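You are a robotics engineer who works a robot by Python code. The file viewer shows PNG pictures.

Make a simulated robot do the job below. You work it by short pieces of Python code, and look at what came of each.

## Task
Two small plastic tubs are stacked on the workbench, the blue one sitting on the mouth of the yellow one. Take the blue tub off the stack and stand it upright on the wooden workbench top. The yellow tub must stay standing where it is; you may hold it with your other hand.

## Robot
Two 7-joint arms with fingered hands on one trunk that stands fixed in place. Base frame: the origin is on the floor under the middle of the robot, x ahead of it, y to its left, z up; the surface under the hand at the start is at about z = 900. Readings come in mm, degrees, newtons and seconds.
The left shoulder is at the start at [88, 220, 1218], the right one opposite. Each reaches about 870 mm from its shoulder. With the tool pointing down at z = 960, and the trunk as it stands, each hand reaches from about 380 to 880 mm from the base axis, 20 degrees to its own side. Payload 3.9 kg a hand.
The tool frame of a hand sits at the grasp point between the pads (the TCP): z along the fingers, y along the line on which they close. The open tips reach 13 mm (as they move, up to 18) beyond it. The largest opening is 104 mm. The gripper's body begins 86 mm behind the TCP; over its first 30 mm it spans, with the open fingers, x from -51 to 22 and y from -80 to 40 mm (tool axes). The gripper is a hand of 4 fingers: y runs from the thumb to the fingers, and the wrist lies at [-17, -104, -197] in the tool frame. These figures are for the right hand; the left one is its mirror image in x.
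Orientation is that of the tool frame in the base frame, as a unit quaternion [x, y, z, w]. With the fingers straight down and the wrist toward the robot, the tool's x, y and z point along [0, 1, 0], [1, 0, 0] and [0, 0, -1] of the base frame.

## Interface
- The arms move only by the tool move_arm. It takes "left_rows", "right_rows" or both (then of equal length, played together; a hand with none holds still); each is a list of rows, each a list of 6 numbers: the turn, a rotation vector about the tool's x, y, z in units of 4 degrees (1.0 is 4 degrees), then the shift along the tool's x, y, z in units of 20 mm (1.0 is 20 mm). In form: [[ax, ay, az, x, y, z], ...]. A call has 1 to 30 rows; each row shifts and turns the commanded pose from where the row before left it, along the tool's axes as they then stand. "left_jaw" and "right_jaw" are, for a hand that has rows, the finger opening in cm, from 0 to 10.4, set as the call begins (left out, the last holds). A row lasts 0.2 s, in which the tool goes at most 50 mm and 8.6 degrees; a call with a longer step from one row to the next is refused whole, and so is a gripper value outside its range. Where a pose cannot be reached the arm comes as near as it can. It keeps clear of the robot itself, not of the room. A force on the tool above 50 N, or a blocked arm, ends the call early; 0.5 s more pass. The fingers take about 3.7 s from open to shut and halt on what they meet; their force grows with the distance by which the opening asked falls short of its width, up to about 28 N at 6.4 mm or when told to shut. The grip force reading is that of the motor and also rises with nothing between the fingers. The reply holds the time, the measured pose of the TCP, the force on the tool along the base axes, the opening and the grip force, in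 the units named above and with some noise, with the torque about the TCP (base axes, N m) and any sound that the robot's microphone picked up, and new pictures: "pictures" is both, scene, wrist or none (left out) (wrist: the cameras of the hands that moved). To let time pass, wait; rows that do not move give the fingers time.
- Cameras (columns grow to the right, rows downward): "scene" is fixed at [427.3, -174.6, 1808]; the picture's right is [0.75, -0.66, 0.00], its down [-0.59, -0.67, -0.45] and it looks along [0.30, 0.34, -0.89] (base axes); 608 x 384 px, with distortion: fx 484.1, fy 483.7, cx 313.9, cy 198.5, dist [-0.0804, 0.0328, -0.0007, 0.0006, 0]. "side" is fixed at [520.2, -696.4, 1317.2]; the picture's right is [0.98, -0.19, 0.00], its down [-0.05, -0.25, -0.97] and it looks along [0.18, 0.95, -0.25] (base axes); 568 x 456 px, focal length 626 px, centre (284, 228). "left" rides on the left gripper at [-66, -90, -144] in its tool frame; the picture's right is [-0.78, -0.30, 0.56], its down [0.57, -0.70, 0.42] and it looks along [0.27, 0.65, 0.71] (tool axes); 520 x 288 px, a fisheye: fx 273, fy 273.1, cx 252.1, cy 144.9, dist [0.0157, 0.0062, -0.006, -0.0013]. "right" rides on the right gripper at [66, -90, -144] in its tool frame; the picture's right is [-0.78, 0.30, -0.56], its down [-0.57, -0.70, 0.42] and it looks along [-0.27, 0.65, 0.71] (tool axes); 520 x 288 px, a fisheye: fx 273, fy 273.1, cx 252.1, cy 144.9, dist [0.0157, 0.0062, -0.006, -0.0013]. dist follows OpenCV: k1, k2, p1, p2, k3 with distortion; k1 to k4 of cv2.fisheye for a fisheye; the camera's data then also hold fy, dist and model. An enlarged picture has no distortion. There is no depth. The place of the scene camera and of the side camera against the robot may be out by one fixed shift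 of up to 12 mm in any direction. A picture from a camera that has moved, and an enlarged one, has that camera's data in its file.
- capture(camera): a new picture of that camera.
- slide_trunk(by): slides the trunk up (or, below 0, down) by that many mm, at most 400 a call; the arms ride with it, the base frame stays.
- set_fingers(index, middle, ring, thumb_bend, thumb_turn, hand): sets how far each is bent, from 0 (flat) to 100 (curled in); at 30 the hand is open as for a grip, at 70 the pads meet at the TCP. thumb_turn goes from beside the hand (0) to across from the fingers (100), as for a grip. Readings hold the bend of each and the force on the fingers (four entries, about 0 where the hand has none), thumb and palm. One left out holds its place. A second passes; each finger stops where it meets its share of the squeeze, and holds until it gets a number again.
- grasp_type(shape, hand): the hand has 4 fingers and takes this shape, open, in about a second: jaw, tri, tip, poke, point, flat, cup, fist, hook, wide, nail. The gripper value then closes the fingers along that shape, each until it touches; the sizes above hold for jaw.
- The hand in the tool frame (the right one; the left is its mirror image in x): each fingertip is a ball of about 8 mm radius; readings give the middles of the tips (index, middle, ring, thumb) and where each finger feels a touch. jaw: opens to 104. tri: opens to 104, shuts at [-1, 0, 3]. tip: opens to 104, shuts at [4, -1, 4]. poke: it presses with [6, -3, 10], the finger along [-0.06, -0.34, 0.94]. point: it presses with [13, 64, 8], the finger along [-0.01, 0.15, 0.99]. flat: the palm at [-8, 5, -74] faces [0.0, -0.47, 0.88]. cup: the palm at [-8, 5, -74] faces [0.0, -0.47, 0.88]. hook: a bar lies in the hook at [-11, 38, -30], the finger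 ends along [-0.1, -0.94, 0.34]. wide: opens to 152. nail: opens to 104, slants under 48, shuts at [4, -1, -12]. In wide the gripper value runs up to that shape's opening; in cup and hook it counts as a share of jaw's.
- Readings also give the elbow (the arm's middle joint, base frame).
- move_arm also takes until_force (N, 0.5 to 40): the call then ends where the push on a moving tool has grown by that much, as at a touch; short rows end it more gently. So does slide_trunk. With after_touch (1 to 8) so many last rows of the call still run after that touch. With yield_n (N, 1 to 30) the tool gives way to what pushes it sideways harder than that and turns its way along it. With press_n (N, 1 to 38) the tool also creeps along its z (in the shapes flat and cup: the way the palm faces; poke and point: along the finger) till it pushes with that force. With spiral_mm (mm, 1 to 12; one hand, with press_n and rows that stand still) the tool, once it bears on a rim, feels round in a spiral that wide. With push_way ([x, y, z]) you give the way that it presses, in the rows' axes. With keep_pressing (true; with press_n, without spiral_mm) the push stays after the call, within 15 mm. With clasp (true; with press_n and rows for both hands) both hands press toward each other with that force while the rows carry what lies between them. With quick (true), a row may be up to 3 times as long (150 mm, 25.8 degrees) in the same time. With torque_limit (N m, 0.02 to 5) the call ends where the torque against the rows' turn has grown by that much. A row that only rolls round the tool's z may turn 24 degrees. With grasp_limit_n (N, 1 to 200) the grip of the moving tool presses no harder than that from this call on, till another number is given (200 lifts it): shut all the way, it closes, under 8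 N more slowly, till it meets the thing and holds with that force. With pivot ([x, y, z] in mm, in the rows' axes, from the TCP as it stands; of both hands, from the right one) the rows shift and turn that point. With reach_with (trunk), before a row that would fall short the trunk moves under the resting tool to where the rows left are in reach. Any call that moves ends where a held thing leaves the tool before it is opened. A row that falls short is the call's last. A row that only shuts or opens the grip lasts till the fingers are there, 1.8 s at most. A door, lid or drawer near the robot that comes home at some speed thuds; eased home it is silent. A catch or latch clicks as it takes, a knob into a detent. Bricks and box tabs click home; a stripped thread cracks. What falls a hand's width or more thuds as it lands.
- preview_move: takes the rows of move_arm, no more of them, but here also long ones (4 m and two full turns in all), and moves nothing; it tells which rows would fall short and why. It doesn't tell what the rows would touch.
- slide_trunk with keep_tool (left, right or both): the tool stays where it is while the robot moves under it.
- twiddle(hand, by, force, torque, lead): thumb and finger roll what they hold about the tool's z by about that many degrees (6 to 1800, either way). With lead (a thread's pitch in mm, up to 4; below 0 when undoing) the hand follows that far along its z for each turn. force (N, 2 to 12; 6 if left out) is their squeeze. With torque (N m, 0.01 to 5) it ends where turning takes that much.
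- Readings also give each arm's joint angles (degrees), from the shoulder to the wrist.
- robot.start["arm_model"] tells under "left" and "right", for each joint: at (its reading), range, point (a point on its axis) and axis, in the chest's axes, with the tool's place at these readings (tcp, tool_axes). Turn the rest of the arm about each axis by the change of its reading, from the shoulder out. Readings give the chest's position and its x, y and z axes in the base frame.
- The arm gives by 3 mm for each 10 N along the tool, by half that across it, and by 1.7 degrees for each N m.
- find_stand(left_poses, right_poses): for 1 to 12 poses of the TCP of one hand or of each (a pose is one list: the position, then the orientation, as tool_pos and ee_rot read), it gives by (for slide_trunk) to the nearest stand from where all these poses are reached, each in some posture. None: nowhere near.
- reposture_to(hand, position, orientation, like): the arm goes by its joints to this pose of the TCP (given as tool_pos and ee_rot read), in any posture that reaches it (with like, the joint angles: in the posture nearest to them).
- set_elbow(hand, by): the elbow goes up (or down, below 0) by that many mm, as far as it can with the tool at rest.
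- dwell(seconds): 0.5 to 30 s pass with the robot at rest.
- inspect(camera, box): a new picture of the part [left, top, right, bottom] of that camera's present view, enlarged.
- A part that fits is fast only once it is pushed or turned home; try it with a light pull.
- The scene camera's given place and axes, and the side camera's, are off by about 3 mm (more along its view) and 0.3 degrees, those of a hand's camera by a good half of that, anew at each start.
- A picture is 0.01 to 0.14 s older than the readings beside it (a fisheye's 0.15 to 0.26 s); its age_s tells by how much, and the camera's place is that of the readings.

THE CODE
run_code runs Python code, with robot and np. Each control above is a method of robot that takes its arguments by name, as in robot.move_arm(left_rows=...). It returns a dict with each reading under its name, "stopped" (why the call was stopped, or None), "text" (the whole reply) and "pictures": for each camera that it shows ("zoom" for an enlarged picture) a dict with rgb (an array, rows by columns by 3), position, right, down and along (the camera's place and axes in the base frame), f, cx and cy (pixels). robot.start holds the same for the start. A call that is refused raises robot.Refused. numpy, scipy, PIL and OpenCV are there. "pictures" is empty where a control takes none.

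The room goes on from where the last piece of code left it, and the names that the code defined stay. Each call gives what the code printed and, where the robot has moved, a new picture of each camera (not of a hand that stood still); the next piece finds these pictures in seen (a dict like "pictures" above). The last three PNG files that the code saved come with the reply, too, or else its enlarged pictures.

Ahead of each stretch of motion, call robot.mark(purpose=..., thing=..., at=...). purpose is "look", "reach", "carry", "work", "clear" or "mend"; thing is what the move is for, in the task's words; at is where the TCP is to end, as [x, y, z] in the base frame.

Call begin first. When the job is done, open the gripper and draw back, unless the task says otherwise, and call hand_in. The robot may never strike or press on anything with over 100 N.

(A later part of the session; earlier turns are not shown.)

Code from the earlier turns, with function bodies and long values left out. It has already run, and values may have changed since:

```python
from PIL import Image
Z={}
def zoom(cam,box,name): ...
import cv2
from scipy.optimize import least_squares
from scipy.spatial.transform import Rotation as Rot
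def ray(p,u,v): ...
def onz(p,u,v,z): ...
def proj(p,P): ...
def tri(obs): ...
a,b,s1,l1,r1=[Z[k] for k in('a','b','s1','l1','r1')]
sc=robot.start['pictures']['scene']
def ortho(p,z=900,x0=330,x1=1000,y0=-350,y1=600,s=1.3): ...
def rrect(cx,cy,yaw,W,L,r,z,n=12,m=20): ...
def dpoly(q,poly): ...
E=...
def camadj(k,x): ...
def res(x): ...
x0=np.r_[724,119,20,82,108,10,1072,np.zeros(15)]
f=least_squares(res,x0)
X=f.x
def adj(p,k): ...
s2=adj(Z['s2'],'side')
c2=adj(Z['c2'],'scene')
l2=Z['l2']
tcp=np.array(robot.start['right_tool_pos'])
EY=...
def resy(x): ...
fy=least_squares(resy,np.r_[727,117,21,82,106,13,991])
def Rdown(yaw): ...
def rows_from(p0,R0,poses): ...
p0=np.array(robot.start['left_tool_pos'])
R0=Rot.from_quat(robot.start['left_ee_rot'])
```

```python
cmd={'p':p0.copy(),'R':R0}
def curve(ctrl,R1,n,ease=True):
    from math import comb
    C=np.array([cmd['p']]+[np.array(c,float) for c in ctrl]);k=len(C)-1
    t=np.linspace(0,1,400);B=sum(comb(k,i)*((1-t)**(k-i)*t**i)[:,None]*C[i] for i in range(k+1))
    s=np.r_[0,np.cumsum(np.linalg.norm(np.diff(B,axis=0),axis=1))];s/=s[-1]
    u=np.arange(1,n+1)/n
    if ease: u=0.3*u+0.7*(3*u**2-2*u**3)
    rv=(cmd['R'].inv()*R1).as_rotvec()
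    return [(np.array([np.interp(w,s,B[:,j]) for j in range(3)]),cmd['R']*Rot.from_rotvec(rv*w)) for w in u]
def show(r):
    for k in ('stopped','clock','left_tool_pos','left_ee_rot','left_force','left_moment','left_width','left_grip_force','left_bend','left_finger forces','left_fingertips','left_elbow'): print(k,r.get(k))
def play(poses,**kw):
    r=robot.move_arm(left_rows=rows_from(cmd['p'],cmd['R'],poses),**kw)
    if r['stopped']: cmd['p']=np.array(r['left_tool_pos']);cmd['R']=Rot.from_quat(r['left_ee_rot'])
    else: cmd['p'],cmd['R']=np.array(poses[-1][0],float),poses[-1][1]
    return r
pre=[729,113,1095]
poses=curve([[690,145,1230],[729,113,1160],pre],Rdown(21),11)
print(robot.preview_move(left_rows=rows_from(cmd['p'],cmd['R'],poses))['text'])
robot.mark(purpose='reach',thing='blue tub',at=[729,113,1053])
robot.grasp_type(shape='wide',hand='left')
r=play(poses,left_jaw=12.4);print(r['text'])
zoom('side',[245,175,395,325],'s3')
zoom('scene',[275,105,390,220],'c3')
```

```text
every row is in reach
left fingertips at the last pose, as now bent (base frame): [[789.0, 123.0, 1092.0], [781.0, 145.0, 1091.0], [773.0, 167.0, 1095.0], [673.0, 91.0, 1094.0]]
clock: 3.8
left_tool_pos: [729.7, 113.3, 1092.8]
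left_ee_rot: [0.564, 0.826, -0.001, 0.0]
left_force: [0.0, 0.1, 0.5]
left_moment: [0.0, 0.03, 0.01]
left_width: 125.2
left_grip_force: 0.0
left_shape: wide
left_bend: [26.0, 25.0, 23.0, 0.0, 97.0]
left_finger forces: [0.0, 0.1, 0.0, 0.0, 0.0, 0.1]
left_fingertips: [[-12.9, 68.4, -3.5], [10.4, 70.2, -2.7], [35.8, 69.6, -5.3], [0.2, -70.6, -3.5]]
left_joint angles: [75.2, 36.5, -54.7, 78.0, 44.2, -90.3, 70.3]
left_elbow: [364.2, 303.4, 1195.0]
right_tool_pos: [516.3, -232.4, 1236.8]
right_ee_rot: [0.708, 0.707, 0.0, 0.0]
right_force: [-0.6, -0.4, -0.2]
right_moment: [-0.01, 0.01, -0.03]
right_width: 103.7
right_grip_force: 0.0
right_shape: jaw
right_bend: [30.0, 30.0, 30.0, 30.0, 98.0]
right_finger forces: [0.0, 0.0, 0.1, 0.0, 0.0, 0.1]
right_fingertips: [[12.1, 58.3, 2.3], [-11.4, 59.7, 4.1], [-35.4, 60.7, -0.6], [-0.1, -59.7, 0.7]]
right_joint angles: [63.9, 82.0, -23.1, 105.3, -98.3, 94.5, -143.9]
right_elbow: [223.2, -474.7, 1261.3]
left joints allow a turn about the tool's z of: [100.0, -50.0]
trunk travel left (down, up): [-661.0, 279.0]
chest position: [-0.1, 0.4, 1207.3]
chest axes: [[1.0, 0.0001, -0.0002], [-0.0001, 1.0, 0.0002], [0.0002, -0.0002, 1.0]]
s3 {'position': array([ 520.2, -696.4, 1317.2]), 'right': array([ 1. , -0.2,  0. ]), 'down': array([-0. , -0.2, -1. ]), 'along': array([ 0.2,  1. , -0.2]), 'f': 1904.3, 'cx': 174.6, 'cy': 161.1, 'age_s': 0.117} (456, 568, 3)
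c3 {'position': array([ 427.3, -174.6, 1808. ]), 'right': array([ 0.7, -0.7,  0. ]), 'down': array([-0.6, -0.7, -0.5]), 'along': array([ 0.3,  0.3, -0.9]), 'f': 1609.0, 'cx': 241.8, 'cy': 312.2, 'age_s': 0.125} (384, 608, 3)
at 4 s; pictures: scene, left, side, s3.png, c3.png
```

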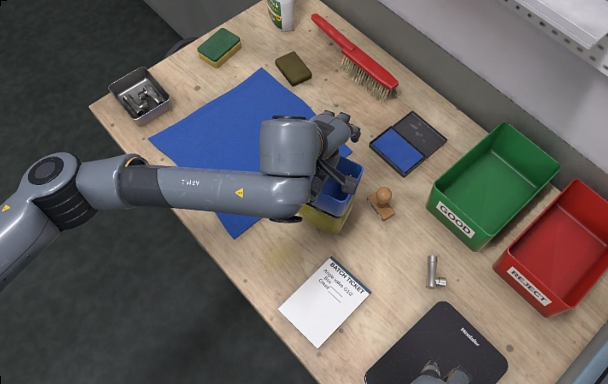

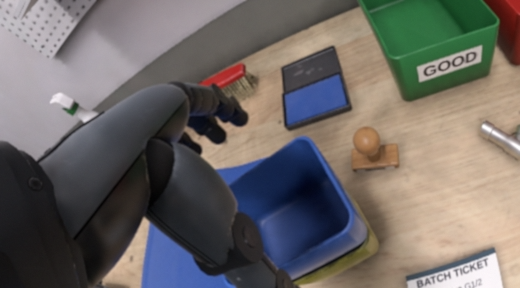

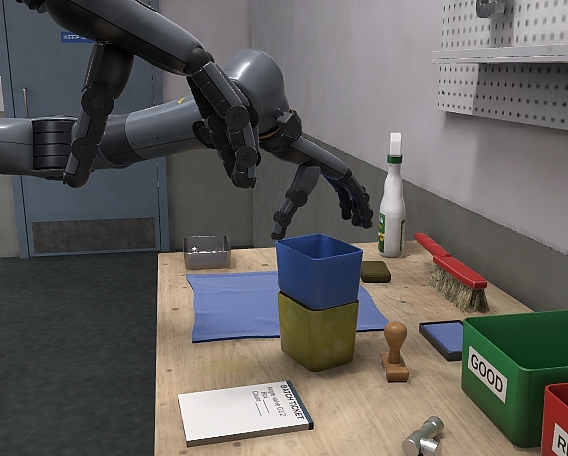

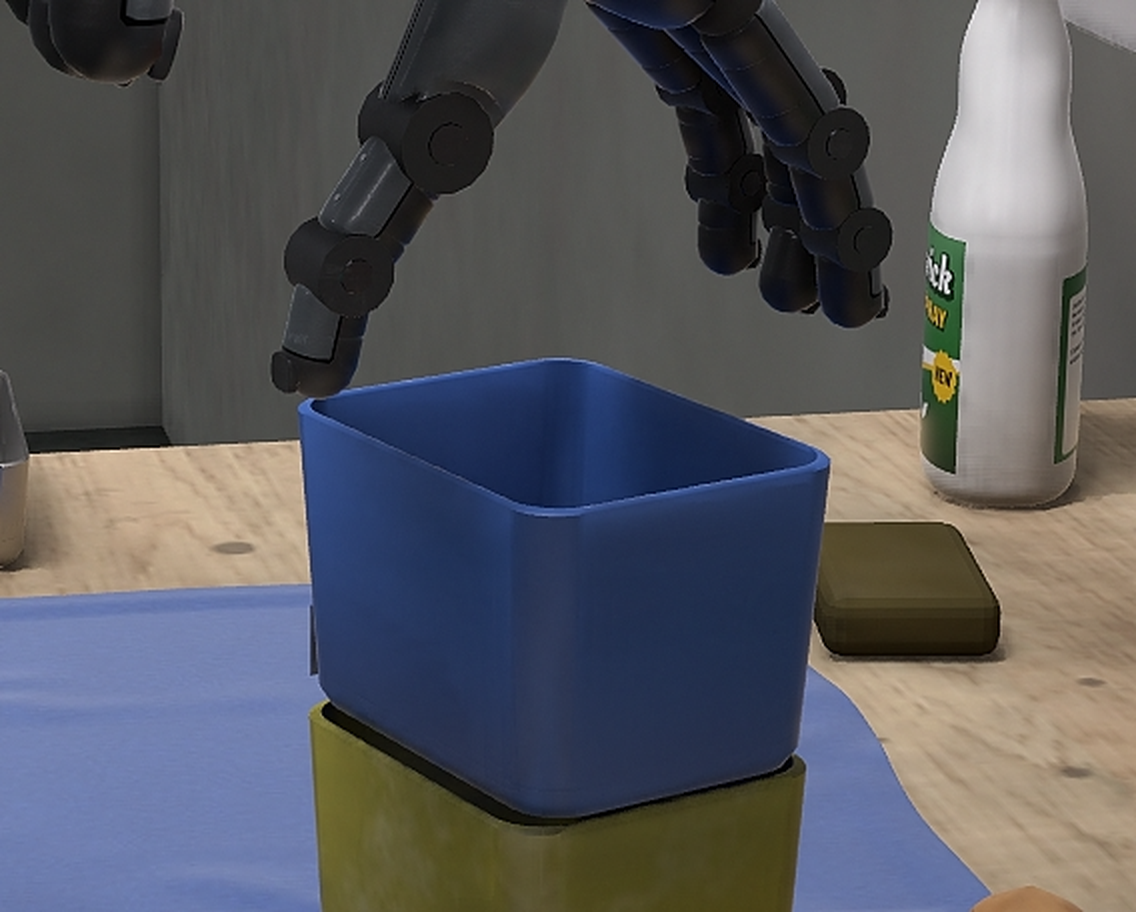

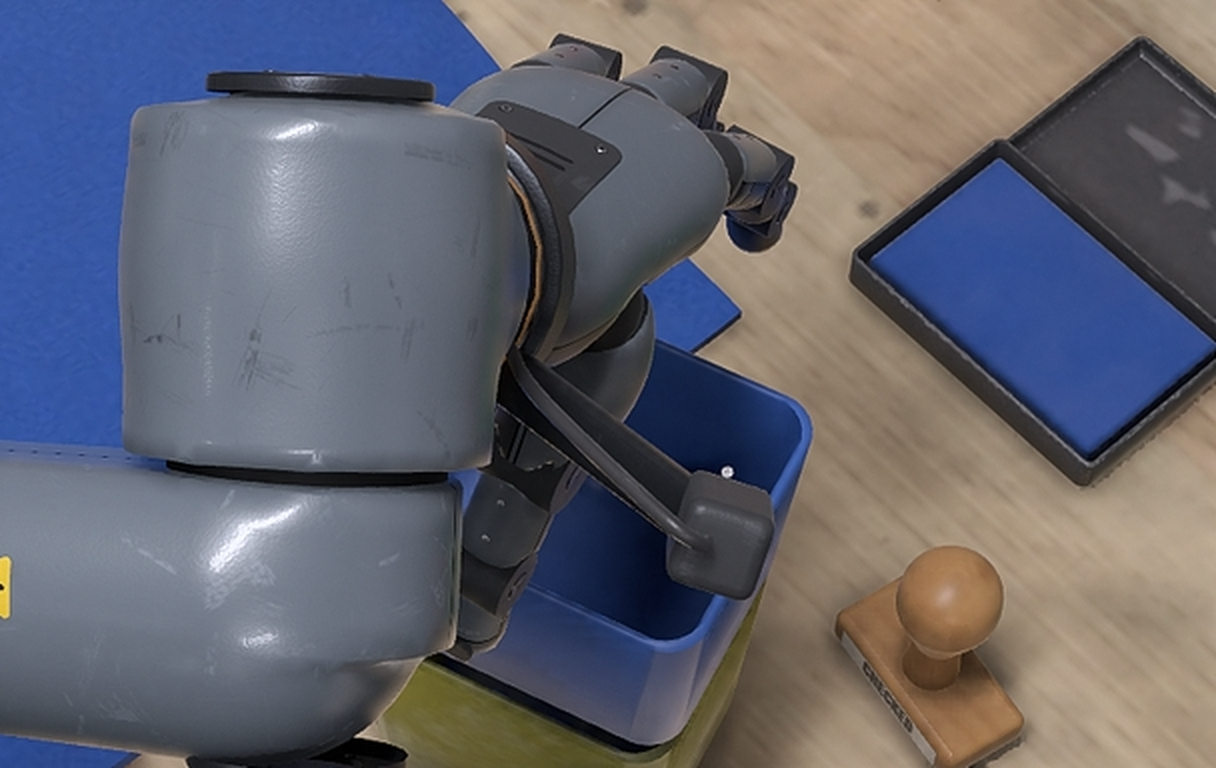

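```python
Rm=Rot.from_quat(r['left_ee_rot']);tips=np.array(r['left_tool_pos'])+Rm.apply(r['left_fingertips'])
print(tips)
print(proj(adj(Z['s3'],'side'),tips)*2, proj(adj(Z['c3'],'scene'),tips)*2)
print(tri([(adj(Z['s3'],'side'),851/2,294/2),(adj(Z['c3'],'scene'),754/2,222/2)]))
p=zoom('left',[200,70,400,288],'l3')
im=np.array(Image.open('l3.png'))
for P,c in ((rrect(*X[:7]),(255,0,0)),(rrect(*fy.x),(255,255,255)),(tips,(0,255,0))):
    for u,v in proj(p,P)*2+.5: cv2.circle(im,(int(u),int(v)),2,c,-1)
Image.fromarray(im).save('l3.png')
```

```text
[[ 798.1  126.2 1096.2]
 [ 791.3  148.5 1095.4]
 [ 781.5  172.  1097.9]
 [ 663.9   87.8 1096.4]]
[[836.9 280.3]
 [780.7 263. ]
 [714.2 232.3]
 [299.8 348.2]] [[743.7 224.8]
 [666.9 188.2]
 [580.5 148.4]
 [458.7 622.6]]
(array([ 802.1,  126.5, 1092.7]), [0.4, 0.4])
l3 {'position': array([ 671.3,   19.6, 1237.2]), 'right': array([ 0. , -0.8, -0.6]), 'down': array([-0.9,  0.3, -0.4]), 'along': array([ 0.5,  0.5, -0.7]), 'f': 544.7, 'cx': 136.5, 'cy': 169.4, 'age_s': 0.22} (520, 520, 3)
at 4 s; pictures: l3.png
```

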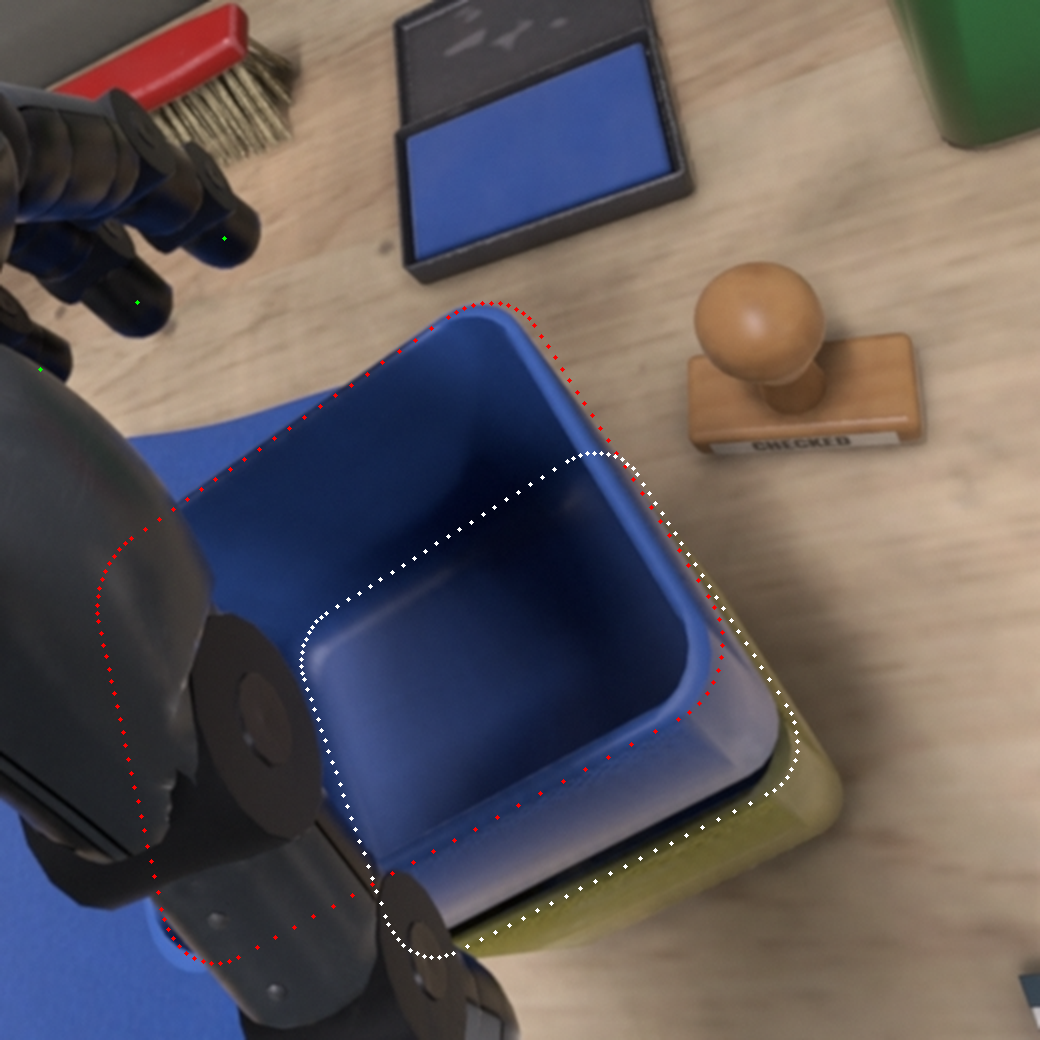

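```python
robot.mark(purpose='reach',thing='blue tub',at=[728,113.5,1054])
r=play(curve([[727.5,113.5,1055.5]],Rdown(21),4));show(r)
if not r['stopped'] and max(r['left_finger forces'])<1:
    r=robot.move_arm(left_rows=[[0]*6],left_jaw=0,grasp_limit_n=10);print(r['text'])
zoom('side',[245,205,405,380],'s4')
```

```text
stopped None
clock 5.0
left_tool_pos [729.2, 113.1, 1053.9]
left_ee_rot [0.566, 0.824, -0.001, 0.0]
left_force [0.0, -0.1, 0.4]
left_moment [-0.01, -0.01, 0.01]
left_width 125.2
left_grip_force 0.0
left_bend [26.0, 25.0, 23.0, 0.0, 97.0]
left_finger forces [0.0, 0.0, 0.0, 0.1, 0.0, 0.0]
left_fingertips [[-12.9, 68.4, -3.5], [10.4, 70.2, -2.7], [35.8, 69.6, -5.3], [0.2, -70.6, -3.5]]
left_elbow [363.1, 311.1, 1168.3]
clock: 7.7
left_tool_pos: [727.8, 113.0, 1054.5]
left_ee_rot: [0.565, 0.825, -0.004, -0.001]
left_force: [-0.9, -0.8, 0.9]
left_mean force: [0.05, -0.06, 0.54]
left_moment: [-0.04, 0.14, -0.01]
left_width: 94.9
left_grip_force: 10.1
left_shape: wide
left_bend: [35.0, 42.0, 42.0, 35.0, 98.0]
left_finger forces: [3.2, 3.3, 2.3, 0.0, 9.6, 0.0]
left_fingertips: [[-10.6, 51.2, 4.9], [10.8, 44.0, 4.3], [33.3, 44.7, 0.1], [0.3, -57.0, 1.6]]
left_touch: [[-12.2, 39.3, -16.3], [10.6, 38.4, 3.6], [34.3, 38.5, 0.4], [-2.4, -46.9, -14.7]]
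left_joint angles: [71.3, 36.3, -55.8, 79.3, 41.7, -87.9, 72.0]
left_elbow: [365.1, 310.8, 1171.2]
right_tool_pos: [516.0, -232.3, 1236.9]
right_ee_rot: [0.708, 0.707, 0.0, 0.0]
right_force: [0.9, 0.0, -0.6]
right_mean force: [0.01, 0.02, -0.01]
right_moment: [0.01, 0.03, 0.02]
right_width: 103.7
right_grip_force: 0.1
right_shape: jaw
right_bend: [30.0, 30.0, 30.0, 30.0, 98.0]
right_finger forces: [0.0, 0.0, 0.1, 0.0, 0.1, 0.0]
right_fingertips: [[12.1, 58.3, 2.3], [-11.4, 59.7, 4.1], [-35.4, 60.7, -0.6], [-0.1, -59.7, 0.7]]
right_joint angles: [63.9, 82.0, -23.1, 105.3, -98.3, 94.5, -143.9]
right_elbow: [223.2, -474.7, 1261.3]
left joints allow a turn about the tool's z of: [100.0, -60.0]
trunk travel left (down, up): [-661.0, 279.0]
chest position: [-0.3, 0.6, 1207.3]
chest axes: [[1.0, 0.0, 0.0], [0.0, 1.0, 0.0001], [0.0, -0.0001, 1.0]]
s4 {'position': array([ 520.2, -696.4, 1317.2]), 'right': array([ 1. , -0.2,  0. ]), 'down': array([-0. , -0.2, -1. ]), 'along': array([ 0.2,  1. , -0.2]), 'f': 1632.3, 'cx': 177.2, 'cy': 59.9, 'age_s': 0.106} (456, 568, 3)
at 8 s; pictures: scene, left, side, s4.png
```

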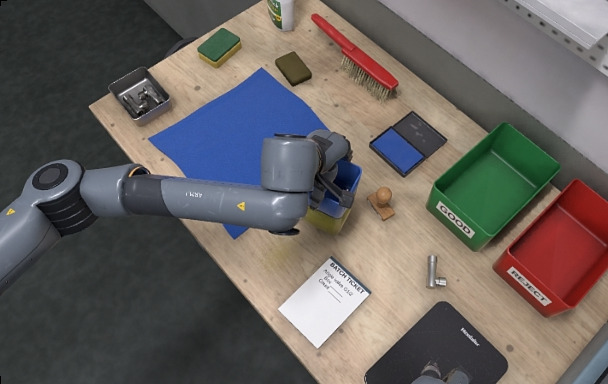

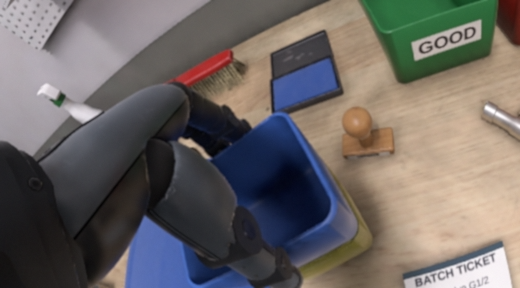

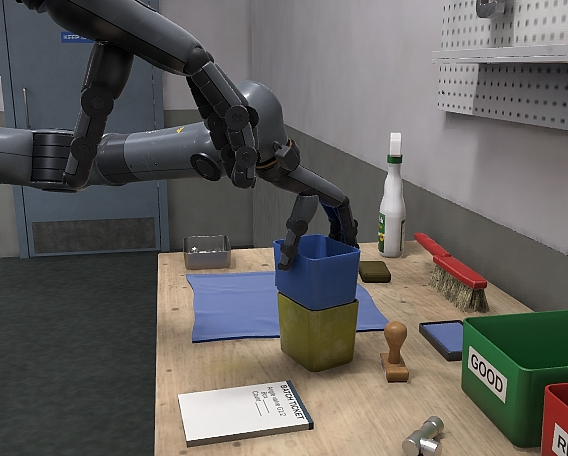

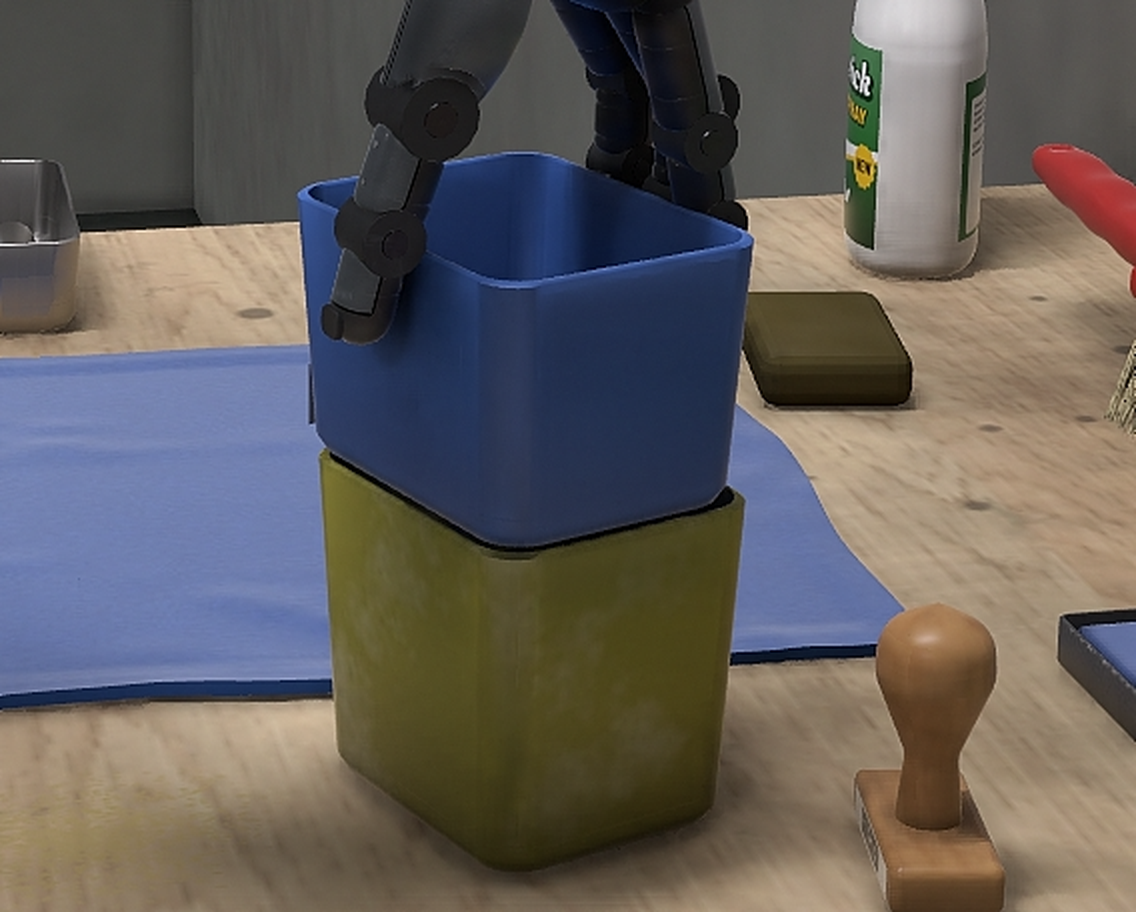

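```python
robot.mark(purpose='carry',thing='blue tub',at=[727.5,113.5,1083])
r=play(curve([[727.5,113.5,1083.5]],Rdown(21),4));show(r);print(r.get('left_touch'))
zoom('side',[245,195,405,380],'s5')
zoom('left',[170,90,400,288],'l5')
```

```text
stopped None
clock 8.9
left_tool_pos [727.6, 113.5, 1081.9]
left_ee_rot [0.565, 0.825, -0.003, 0.0]
left_force [0.7, 0.8, 0.3]
left_moment [0.02, 0.03, 0.0]
left_width 84.5
left_grip_force 10.3
left_bend [39.0, 43.0, 42.0, 36.0, 98.0]
left_finger forces [0.4, 5.9, 3.2, 0.1, 9.8, 0.0]
left_fingertips [[-10.8, 47.0, 5.2], [10.8, 43.5, 3.5], [32.6, 44.3, 0.3], [0.1, -54.6, 1.7]]
left_elbow [364.5, 305.9, 1181.0]
[[-11.3, 37.6, -15.0], [11.2, 37.6, 3.9], [33.0, 38.1, -0.3], [-0.5, -46.5, -12.9]]
s5 {'position': array([ 520.2, -696.4, 1317.2]), 'right': array([ 1. , -0.2,  0. ]), 'down': array([-0. , -0.2, -1. ]), 'along': array([ 0.2,  1. , -0.2]), 'f': 1544.1, 'cx': 182.9, 'cy': 81.3, 'age_s': 0.126} (456, 568, 3)
l5 {'position': array([ 669.3,   19.1, 1225.7]), 'right': array([ 0. , -0.8, -0.6]), 'down': array([-0.9,  0.3, -0.4]), 'along': array([ 0.5,  0.5, -0.7]), 'f': 516.9, 'cx': 176.0, 'cy': 151.7, 'age_s': 0.229} (520, 520, 3)
at 9 s; pictures: scene, left, side, s5.png, l5.png
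```

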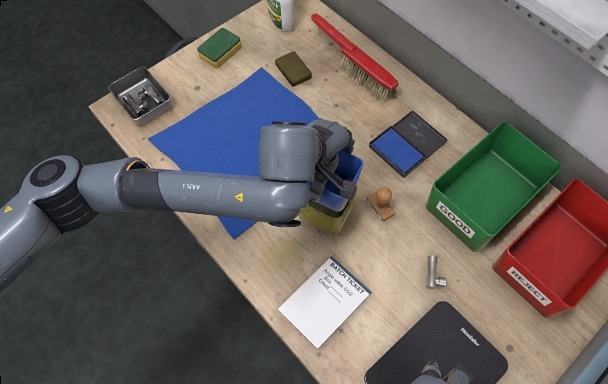

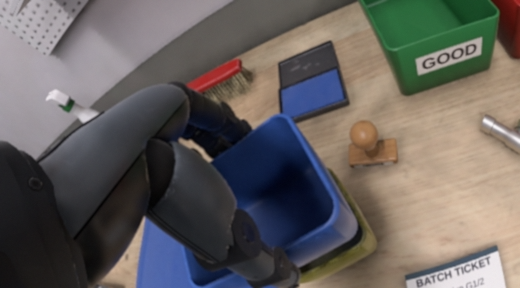

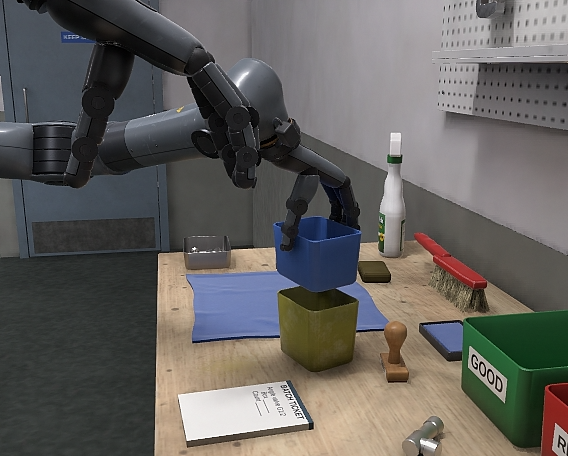

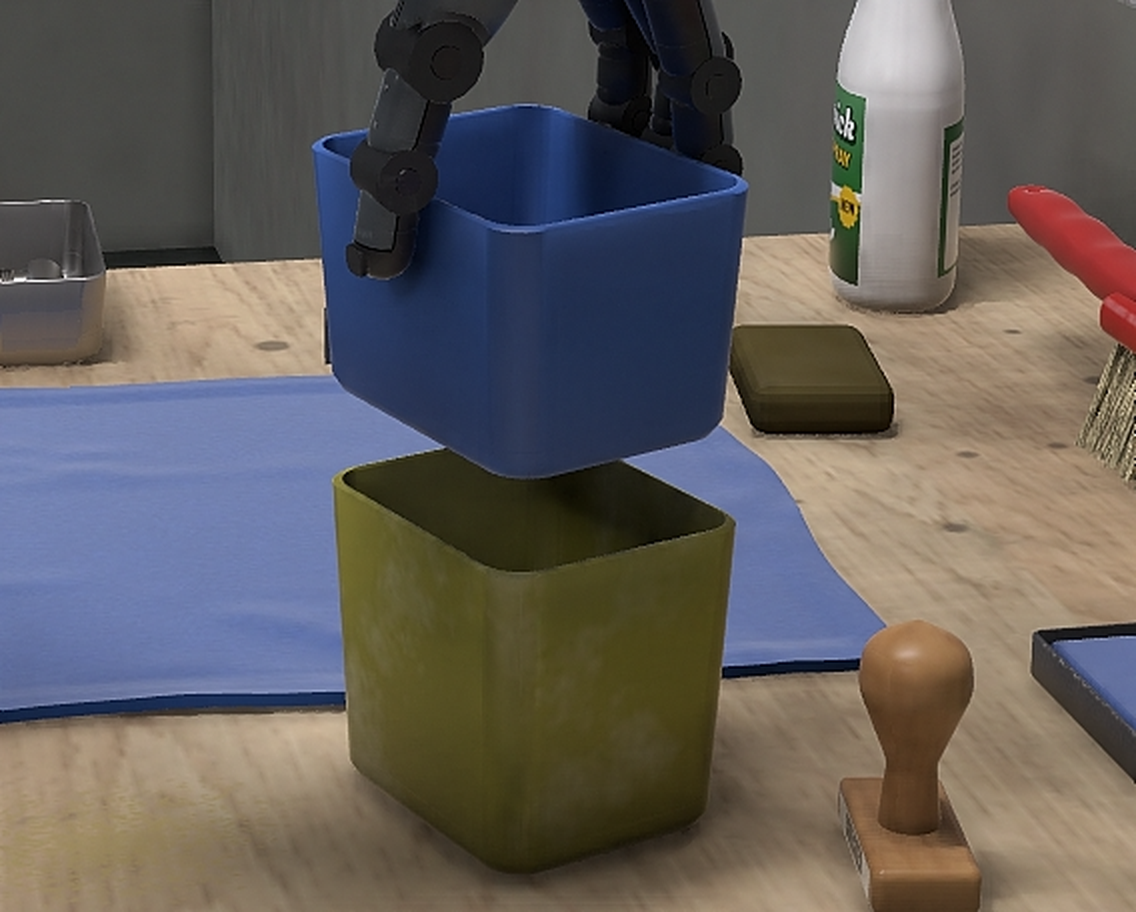

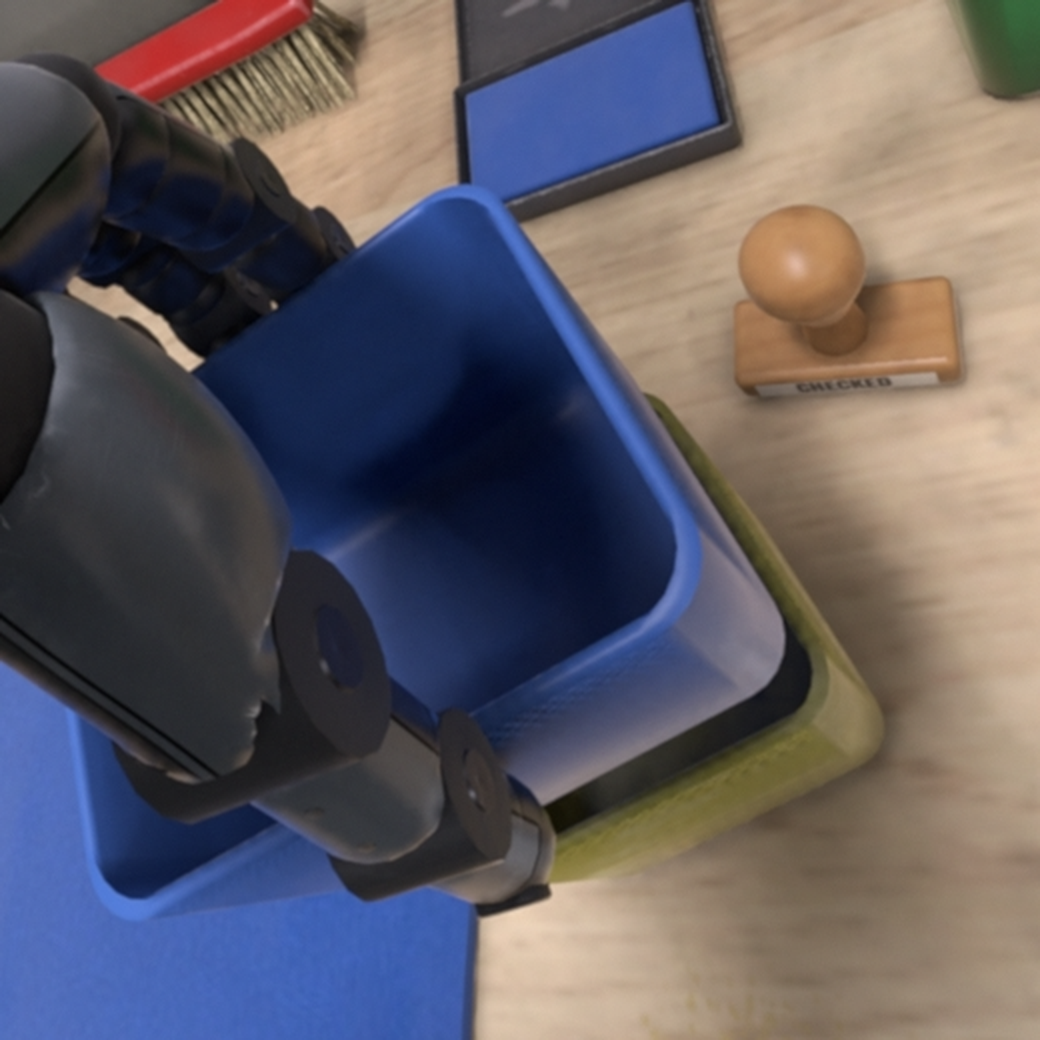

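```python
poses=curve([[595,109,1095],[578,108,1090],[580,108,971]],Rdown(8),12)
pv=robot.preview_move(left_rows=rows_from(cmd['p'],cmd['R'],poses))['text'];print(pv)
assert 'every row is in reach' in pv
robot.mark(purpose='carry',thing='blue tub',at=[580,108,961])
r=play(poses);show(r)
if not r['stopped']:
    r=play(curve([[580,108,954.5]],Rdown(8),11,ease=False),until_force=2.0);print(r['text'])
zoom('side',[150,240,380,425],'s6')
zoom('left',[170,70,440,288],'l6')
```

```text
every row is in reach
left fingertips at the last pose, as now bent (base frame): [[628.0, 103.0, 966.0], [621.0, 125.0, 967.0], [619.0, 147.0, 971.0], [526.0, 100.0, 969.0]]
stopped None
clock 11.7
left_tool_pos [581.0, 108.1, 970.0]
left_ee_rot [0.655, 0.756, -0.003, 0.0]
left_force [-0.4, -0.6, -1.0]
left_moment [-0.01, 0.02, 0.01]
left_width 83.4
left_grip_force 10.5
left_bend [41.0, 43.0, 42.0, 36.0, 98.0]
left_finger forces [0.8, 5.6, 2.1, 0.1, 9.0, 0.0]
left_fingertips [[-11.3, 44.6, 5.5], [10.8, 43.5, 3.5], [32.5, 44.4, 0.7], [0.1, -54.6, 1.7]]
left_elbow [290.3, 400.5, 1112.3]
clock: 13.8
left_tool_pos: [580.7, 107.6, 961.5]
left_ee_rot: [0.655, 0.756, -0.003, 0.0]
left_force: [0.1, 0.2, 0.5]
left_moment: [0.0, 0.02, -0.02]
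left_width: 83.0
left_grip_force: 10.0
left_shape: wide
left_bend: [41.0, 43.0, 42.0, 36.0, 98.0]
left_finger forces: [0.9, 5.7, 2.0, 0.0, 8.7, 0.1]
left_fingertips: [[-11.3, 44.6, 5.5], [10.8, 43.5, 3.5], [32.5, 44.4, 0.7], [0.1, -54.6, 1.7]]
left_touch: [[-11.8, 38.3, -14.4], [10.5, 37.3, 3.9], [32.6, 37.6, 0.6], [-1.6, -47.4, -13.7]]
left_joint angles: [48.9, 51.3, -56.9, 117.8, 32.8, -86.2, 78.2]
left_elbow: [287.8, 398.3, 1108.8]
right_tool_pos: [516.2, -232.1, 1236.9]
right_ee_rot: [0.708, 0.707, 0.0, 0.0]
right_force: [1.4, -0.7, 0.0]
right_moment: [-0.04, -0.06, 0.0]
right_width: 103.7
right_grip_force: 0.1
right_shape: jaw
right_bend: [30.0, 30.0, 30.0, 30.0, 98.0]
right_finger forces: [0.0, 0.0, 0.1, 0.0, 0.1, 0.0]
right_fingertips: [[12.1, 58.3, 2.3], [-11.4, 59.7, 4.1], [-35.4, 60.7, -0.6], [-0.1, -59.7, 0.7]]
right_joint angles: [63.8, 82.0, -23.1, 105.4, -98.3, 94.4, -143.8]
right_elbow: [219.6, -474.9, 1265.5]
left joints allow a turn about the tool's z of: [240.0, -90.0]
trunk travel left (down, up): [-661.0, 279.0]
chest position: [0.5, -0.3, 1208.2]
chest axes: [[1.0, 0.0, -0.0002], [0.0, 1.0, 0.0], [0.0002, 0.0, 1.0]]
stopped in row 8 (left hand): the force on the tool changed by as much as was asked; the commanded pose now lies on the row's line, as far along as the tool got
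s6 {'position': array([ 520.2, -696.4, 1317.2]), 'right': array([ 1. , -0.2,  0. ]), 'down': array([-0. , -0.2, -1. ]), 'along': array([ 0.2,  1. , -0.2]), 'f': 1544.1, 'cx': 330.8, 'cy': -29.6, 'age_s': 0.114} (456, 568, 3)
l6 {'position': array([ 501.7,   31.3, 1105.6]), 'right': array([-0.2, -0.8, -0.6]), 'down': array([-0.8,  0.5, -0.4]), 'along': array([ 0.6,  0.4, -0.7]), 'f': 414.3, 'cx': 141.0, 'cy': 184.7, 'age_s': 0.217} (520, 520, 3)
at 14 s; pictures: scene, left, side, s6.png, l6.png
```

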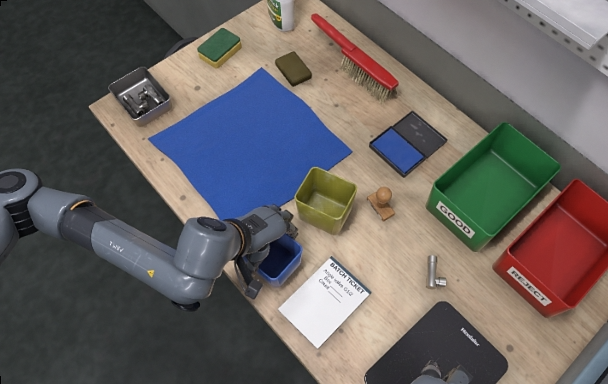

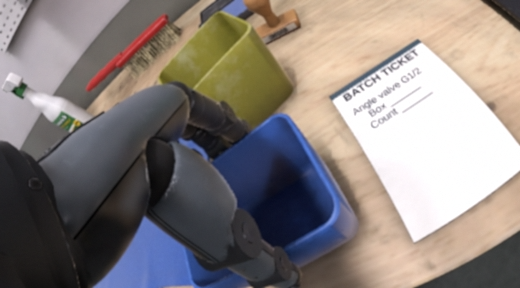

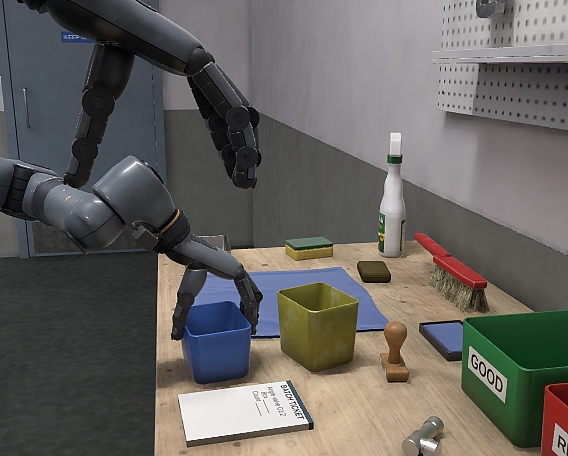

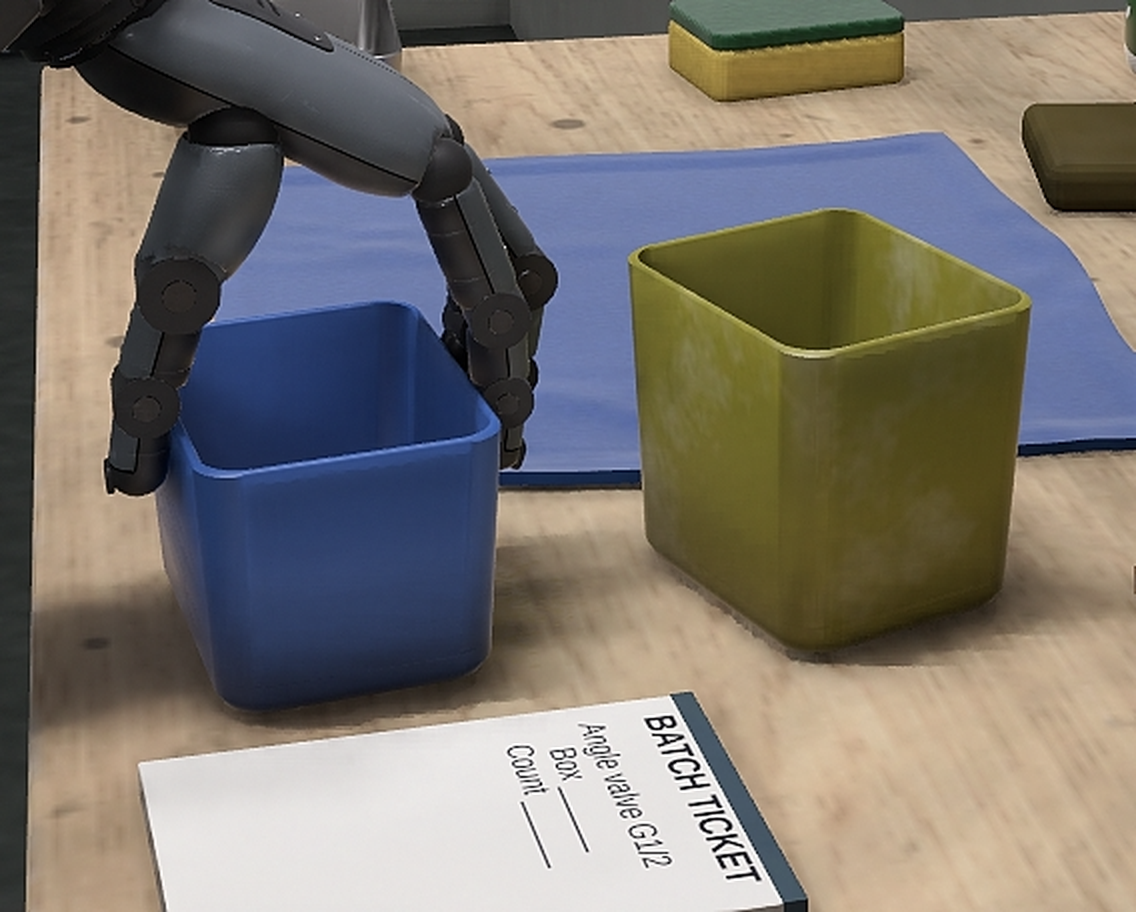

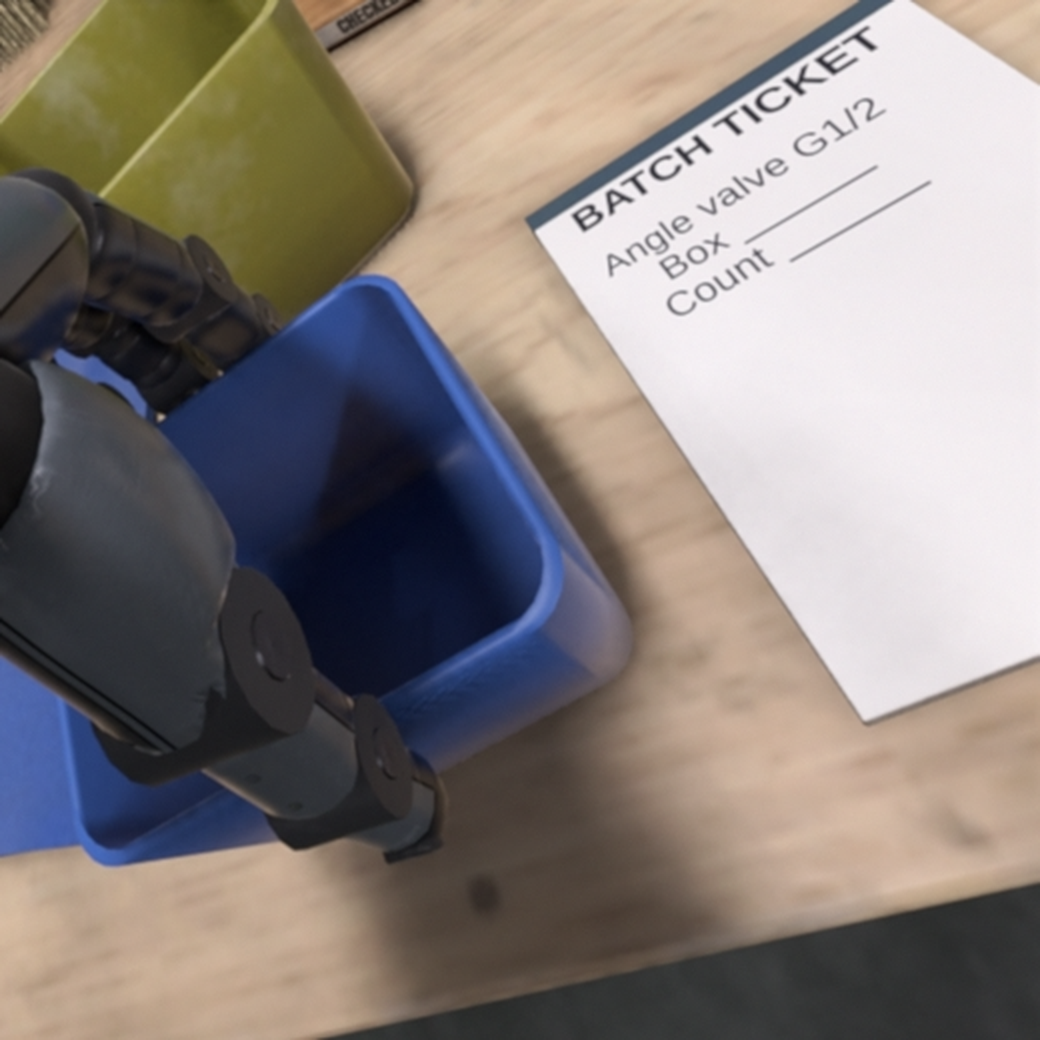

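```python
robot.mark(purpose='clear',thing='blue tub',at=[565,150,1120])
r=robot.move_arm(left_rows=[[0]*6],left_jaw=11.4);show(r)
if r['left_width']>108 and max(r['left_finger forces'])<0.6:
    r=play(curve([[580,108,1040],[580,108,1070],[565,150,1120]],Rdown(8),7));print(r['text'])
zoom('side',[150,240,380,425],'s7')
zoom('scene',[215,150,385,320],'c7')
zoom('left',[220,60,480,288],'l7')
```

```text
stopped None
clock 15.3
left_tool_pos [579.2, 107.6, 961.4]
left_ee_rot [0.655, 0.756, -0.003, 0.0]
left_force [0.2, -0.5, 0.3]
left_moment [-0.02, -0.01, 0.01]
left_width 113.9
left_grip_force 0.1
left_bend [29.0, 27.0, 27.0, 14.0, 97.0]
left_finger forces [0.0, 0.0, 0.1, 0.0, 0.0, 0.1]
left_fingertips [[-12.5, 63.7, -0.7], [11.0, 64.8, 0.7], [34.9, 64.0, -2.6], [0.4, -63.8, -1.5]]
left_elbow [286.2, 401.8, 1107.7]
clock: 17.1
left_tool_pos: [562.3, 148.4, 1119.7]
left_ee_rot: [0.656, 0.755, 0.002, 0.0]
left_force: [-0.5, -0.5, 0.2]
left_moment: [0.01, -0.01, 0.02]
left_width: 115.1
left_grip_force: 0.1
left_shape: wide
left_bend: [29.0, 27.0, 27.0, 15.0, 97.0]
left_finger forces: [0.0, 0.0, 0.1, 0.0, 0.1, 0.1]
left_fingertips: [[-12.5, 63.7, -0.7], [11.0, 64.8, 0.7], [34.9, 64.0, -2.6], [-0.2, -65.1, -2.0]]
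left_joint angles: [56.9, 59.5, -39.2, 125.3, 52.6, -99.6, 71.5]
left_elbow: [290.0, 424.0, 1172.4]
right_tool_pos: [516.1, -231.9, 1237.0]
right_ee_rot: [0.708, 0.707, 0.0, 0.0]
right_force: [0.1, -0.1, 0.2]
right_moment: [0.02, 0.0, 0.0]
right_width: 103.7
right_grip_force: 0.1
right_shape: jaw
right_bend: [30.0, 30.0, 30.0, 30.0, 98.0]
right_finger forces: [0.1, 0.0, 0.0, 0.1, 0.0, 0.1]
right_fingertips: [[12.1, 58.3, 2.3], [-11.4, 59.7, 4.1], [-35.4, 60.7, -0.6], [-0.1, -59.7, 0.7]]
right_joint angles: [63.8, 82.0, -23.1, 105.4, -98.3, 94.4, -143.8]
right_elbow: [219.6, -474.9, 1265.5]
left joints allow a turn about the tool's z of: [230.0, -130.0]
trunk travel left (down, up): [-661.0, 279.0]
chest position: [0.4, -0.2, 1207.9]
chest axes: [[1.0, 0.0001, -0.0001], [-0.0001, 1.0, 0.0], [0.0001, 0.0, 1.0]]
s7 {'position': array([ 520.2, -696.4, 1317.2]), 'right': array([ 1. , -0.2,  0. ]), 'down': array([-0. , -0.2, -1. ]), 'along': array([ 0.2,  1. , -0.2]), 'f': 1544.1, 'cx': 330.8, 'cy': -29.6, 'age_s': 0.117} (456, 568, 3)
c7 {'position': array([ 427.3, -174.6, 1808. ]), 'right': array([ 0.7, -0.7,  0. ]), 'down': array([-0.6, -0.7, -0.5]), 'along': array([ 0.3,  0.3, -0.9]), 'f': 1084.2, 'cx': 335.6, 'cy': 109.0, 'age_s': 0.125} (384, 608, 3)
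l7 {'position': array([ 483.6,   71. , 1263. ]), 'right': array([-0.2, -0.8, -0.6]), 'down': array([-0.8,  0.5, -0.4]), 'along': array([ 0.6,  0.4, -0.7]), 'f': 379.6, 'cx': 49.0, 'cy': 192.1, 'age_s': 0.22} (520, 520, 3)
at 17 s; pictures: scene, left, side, s7.png, c7.png, l7.png
```

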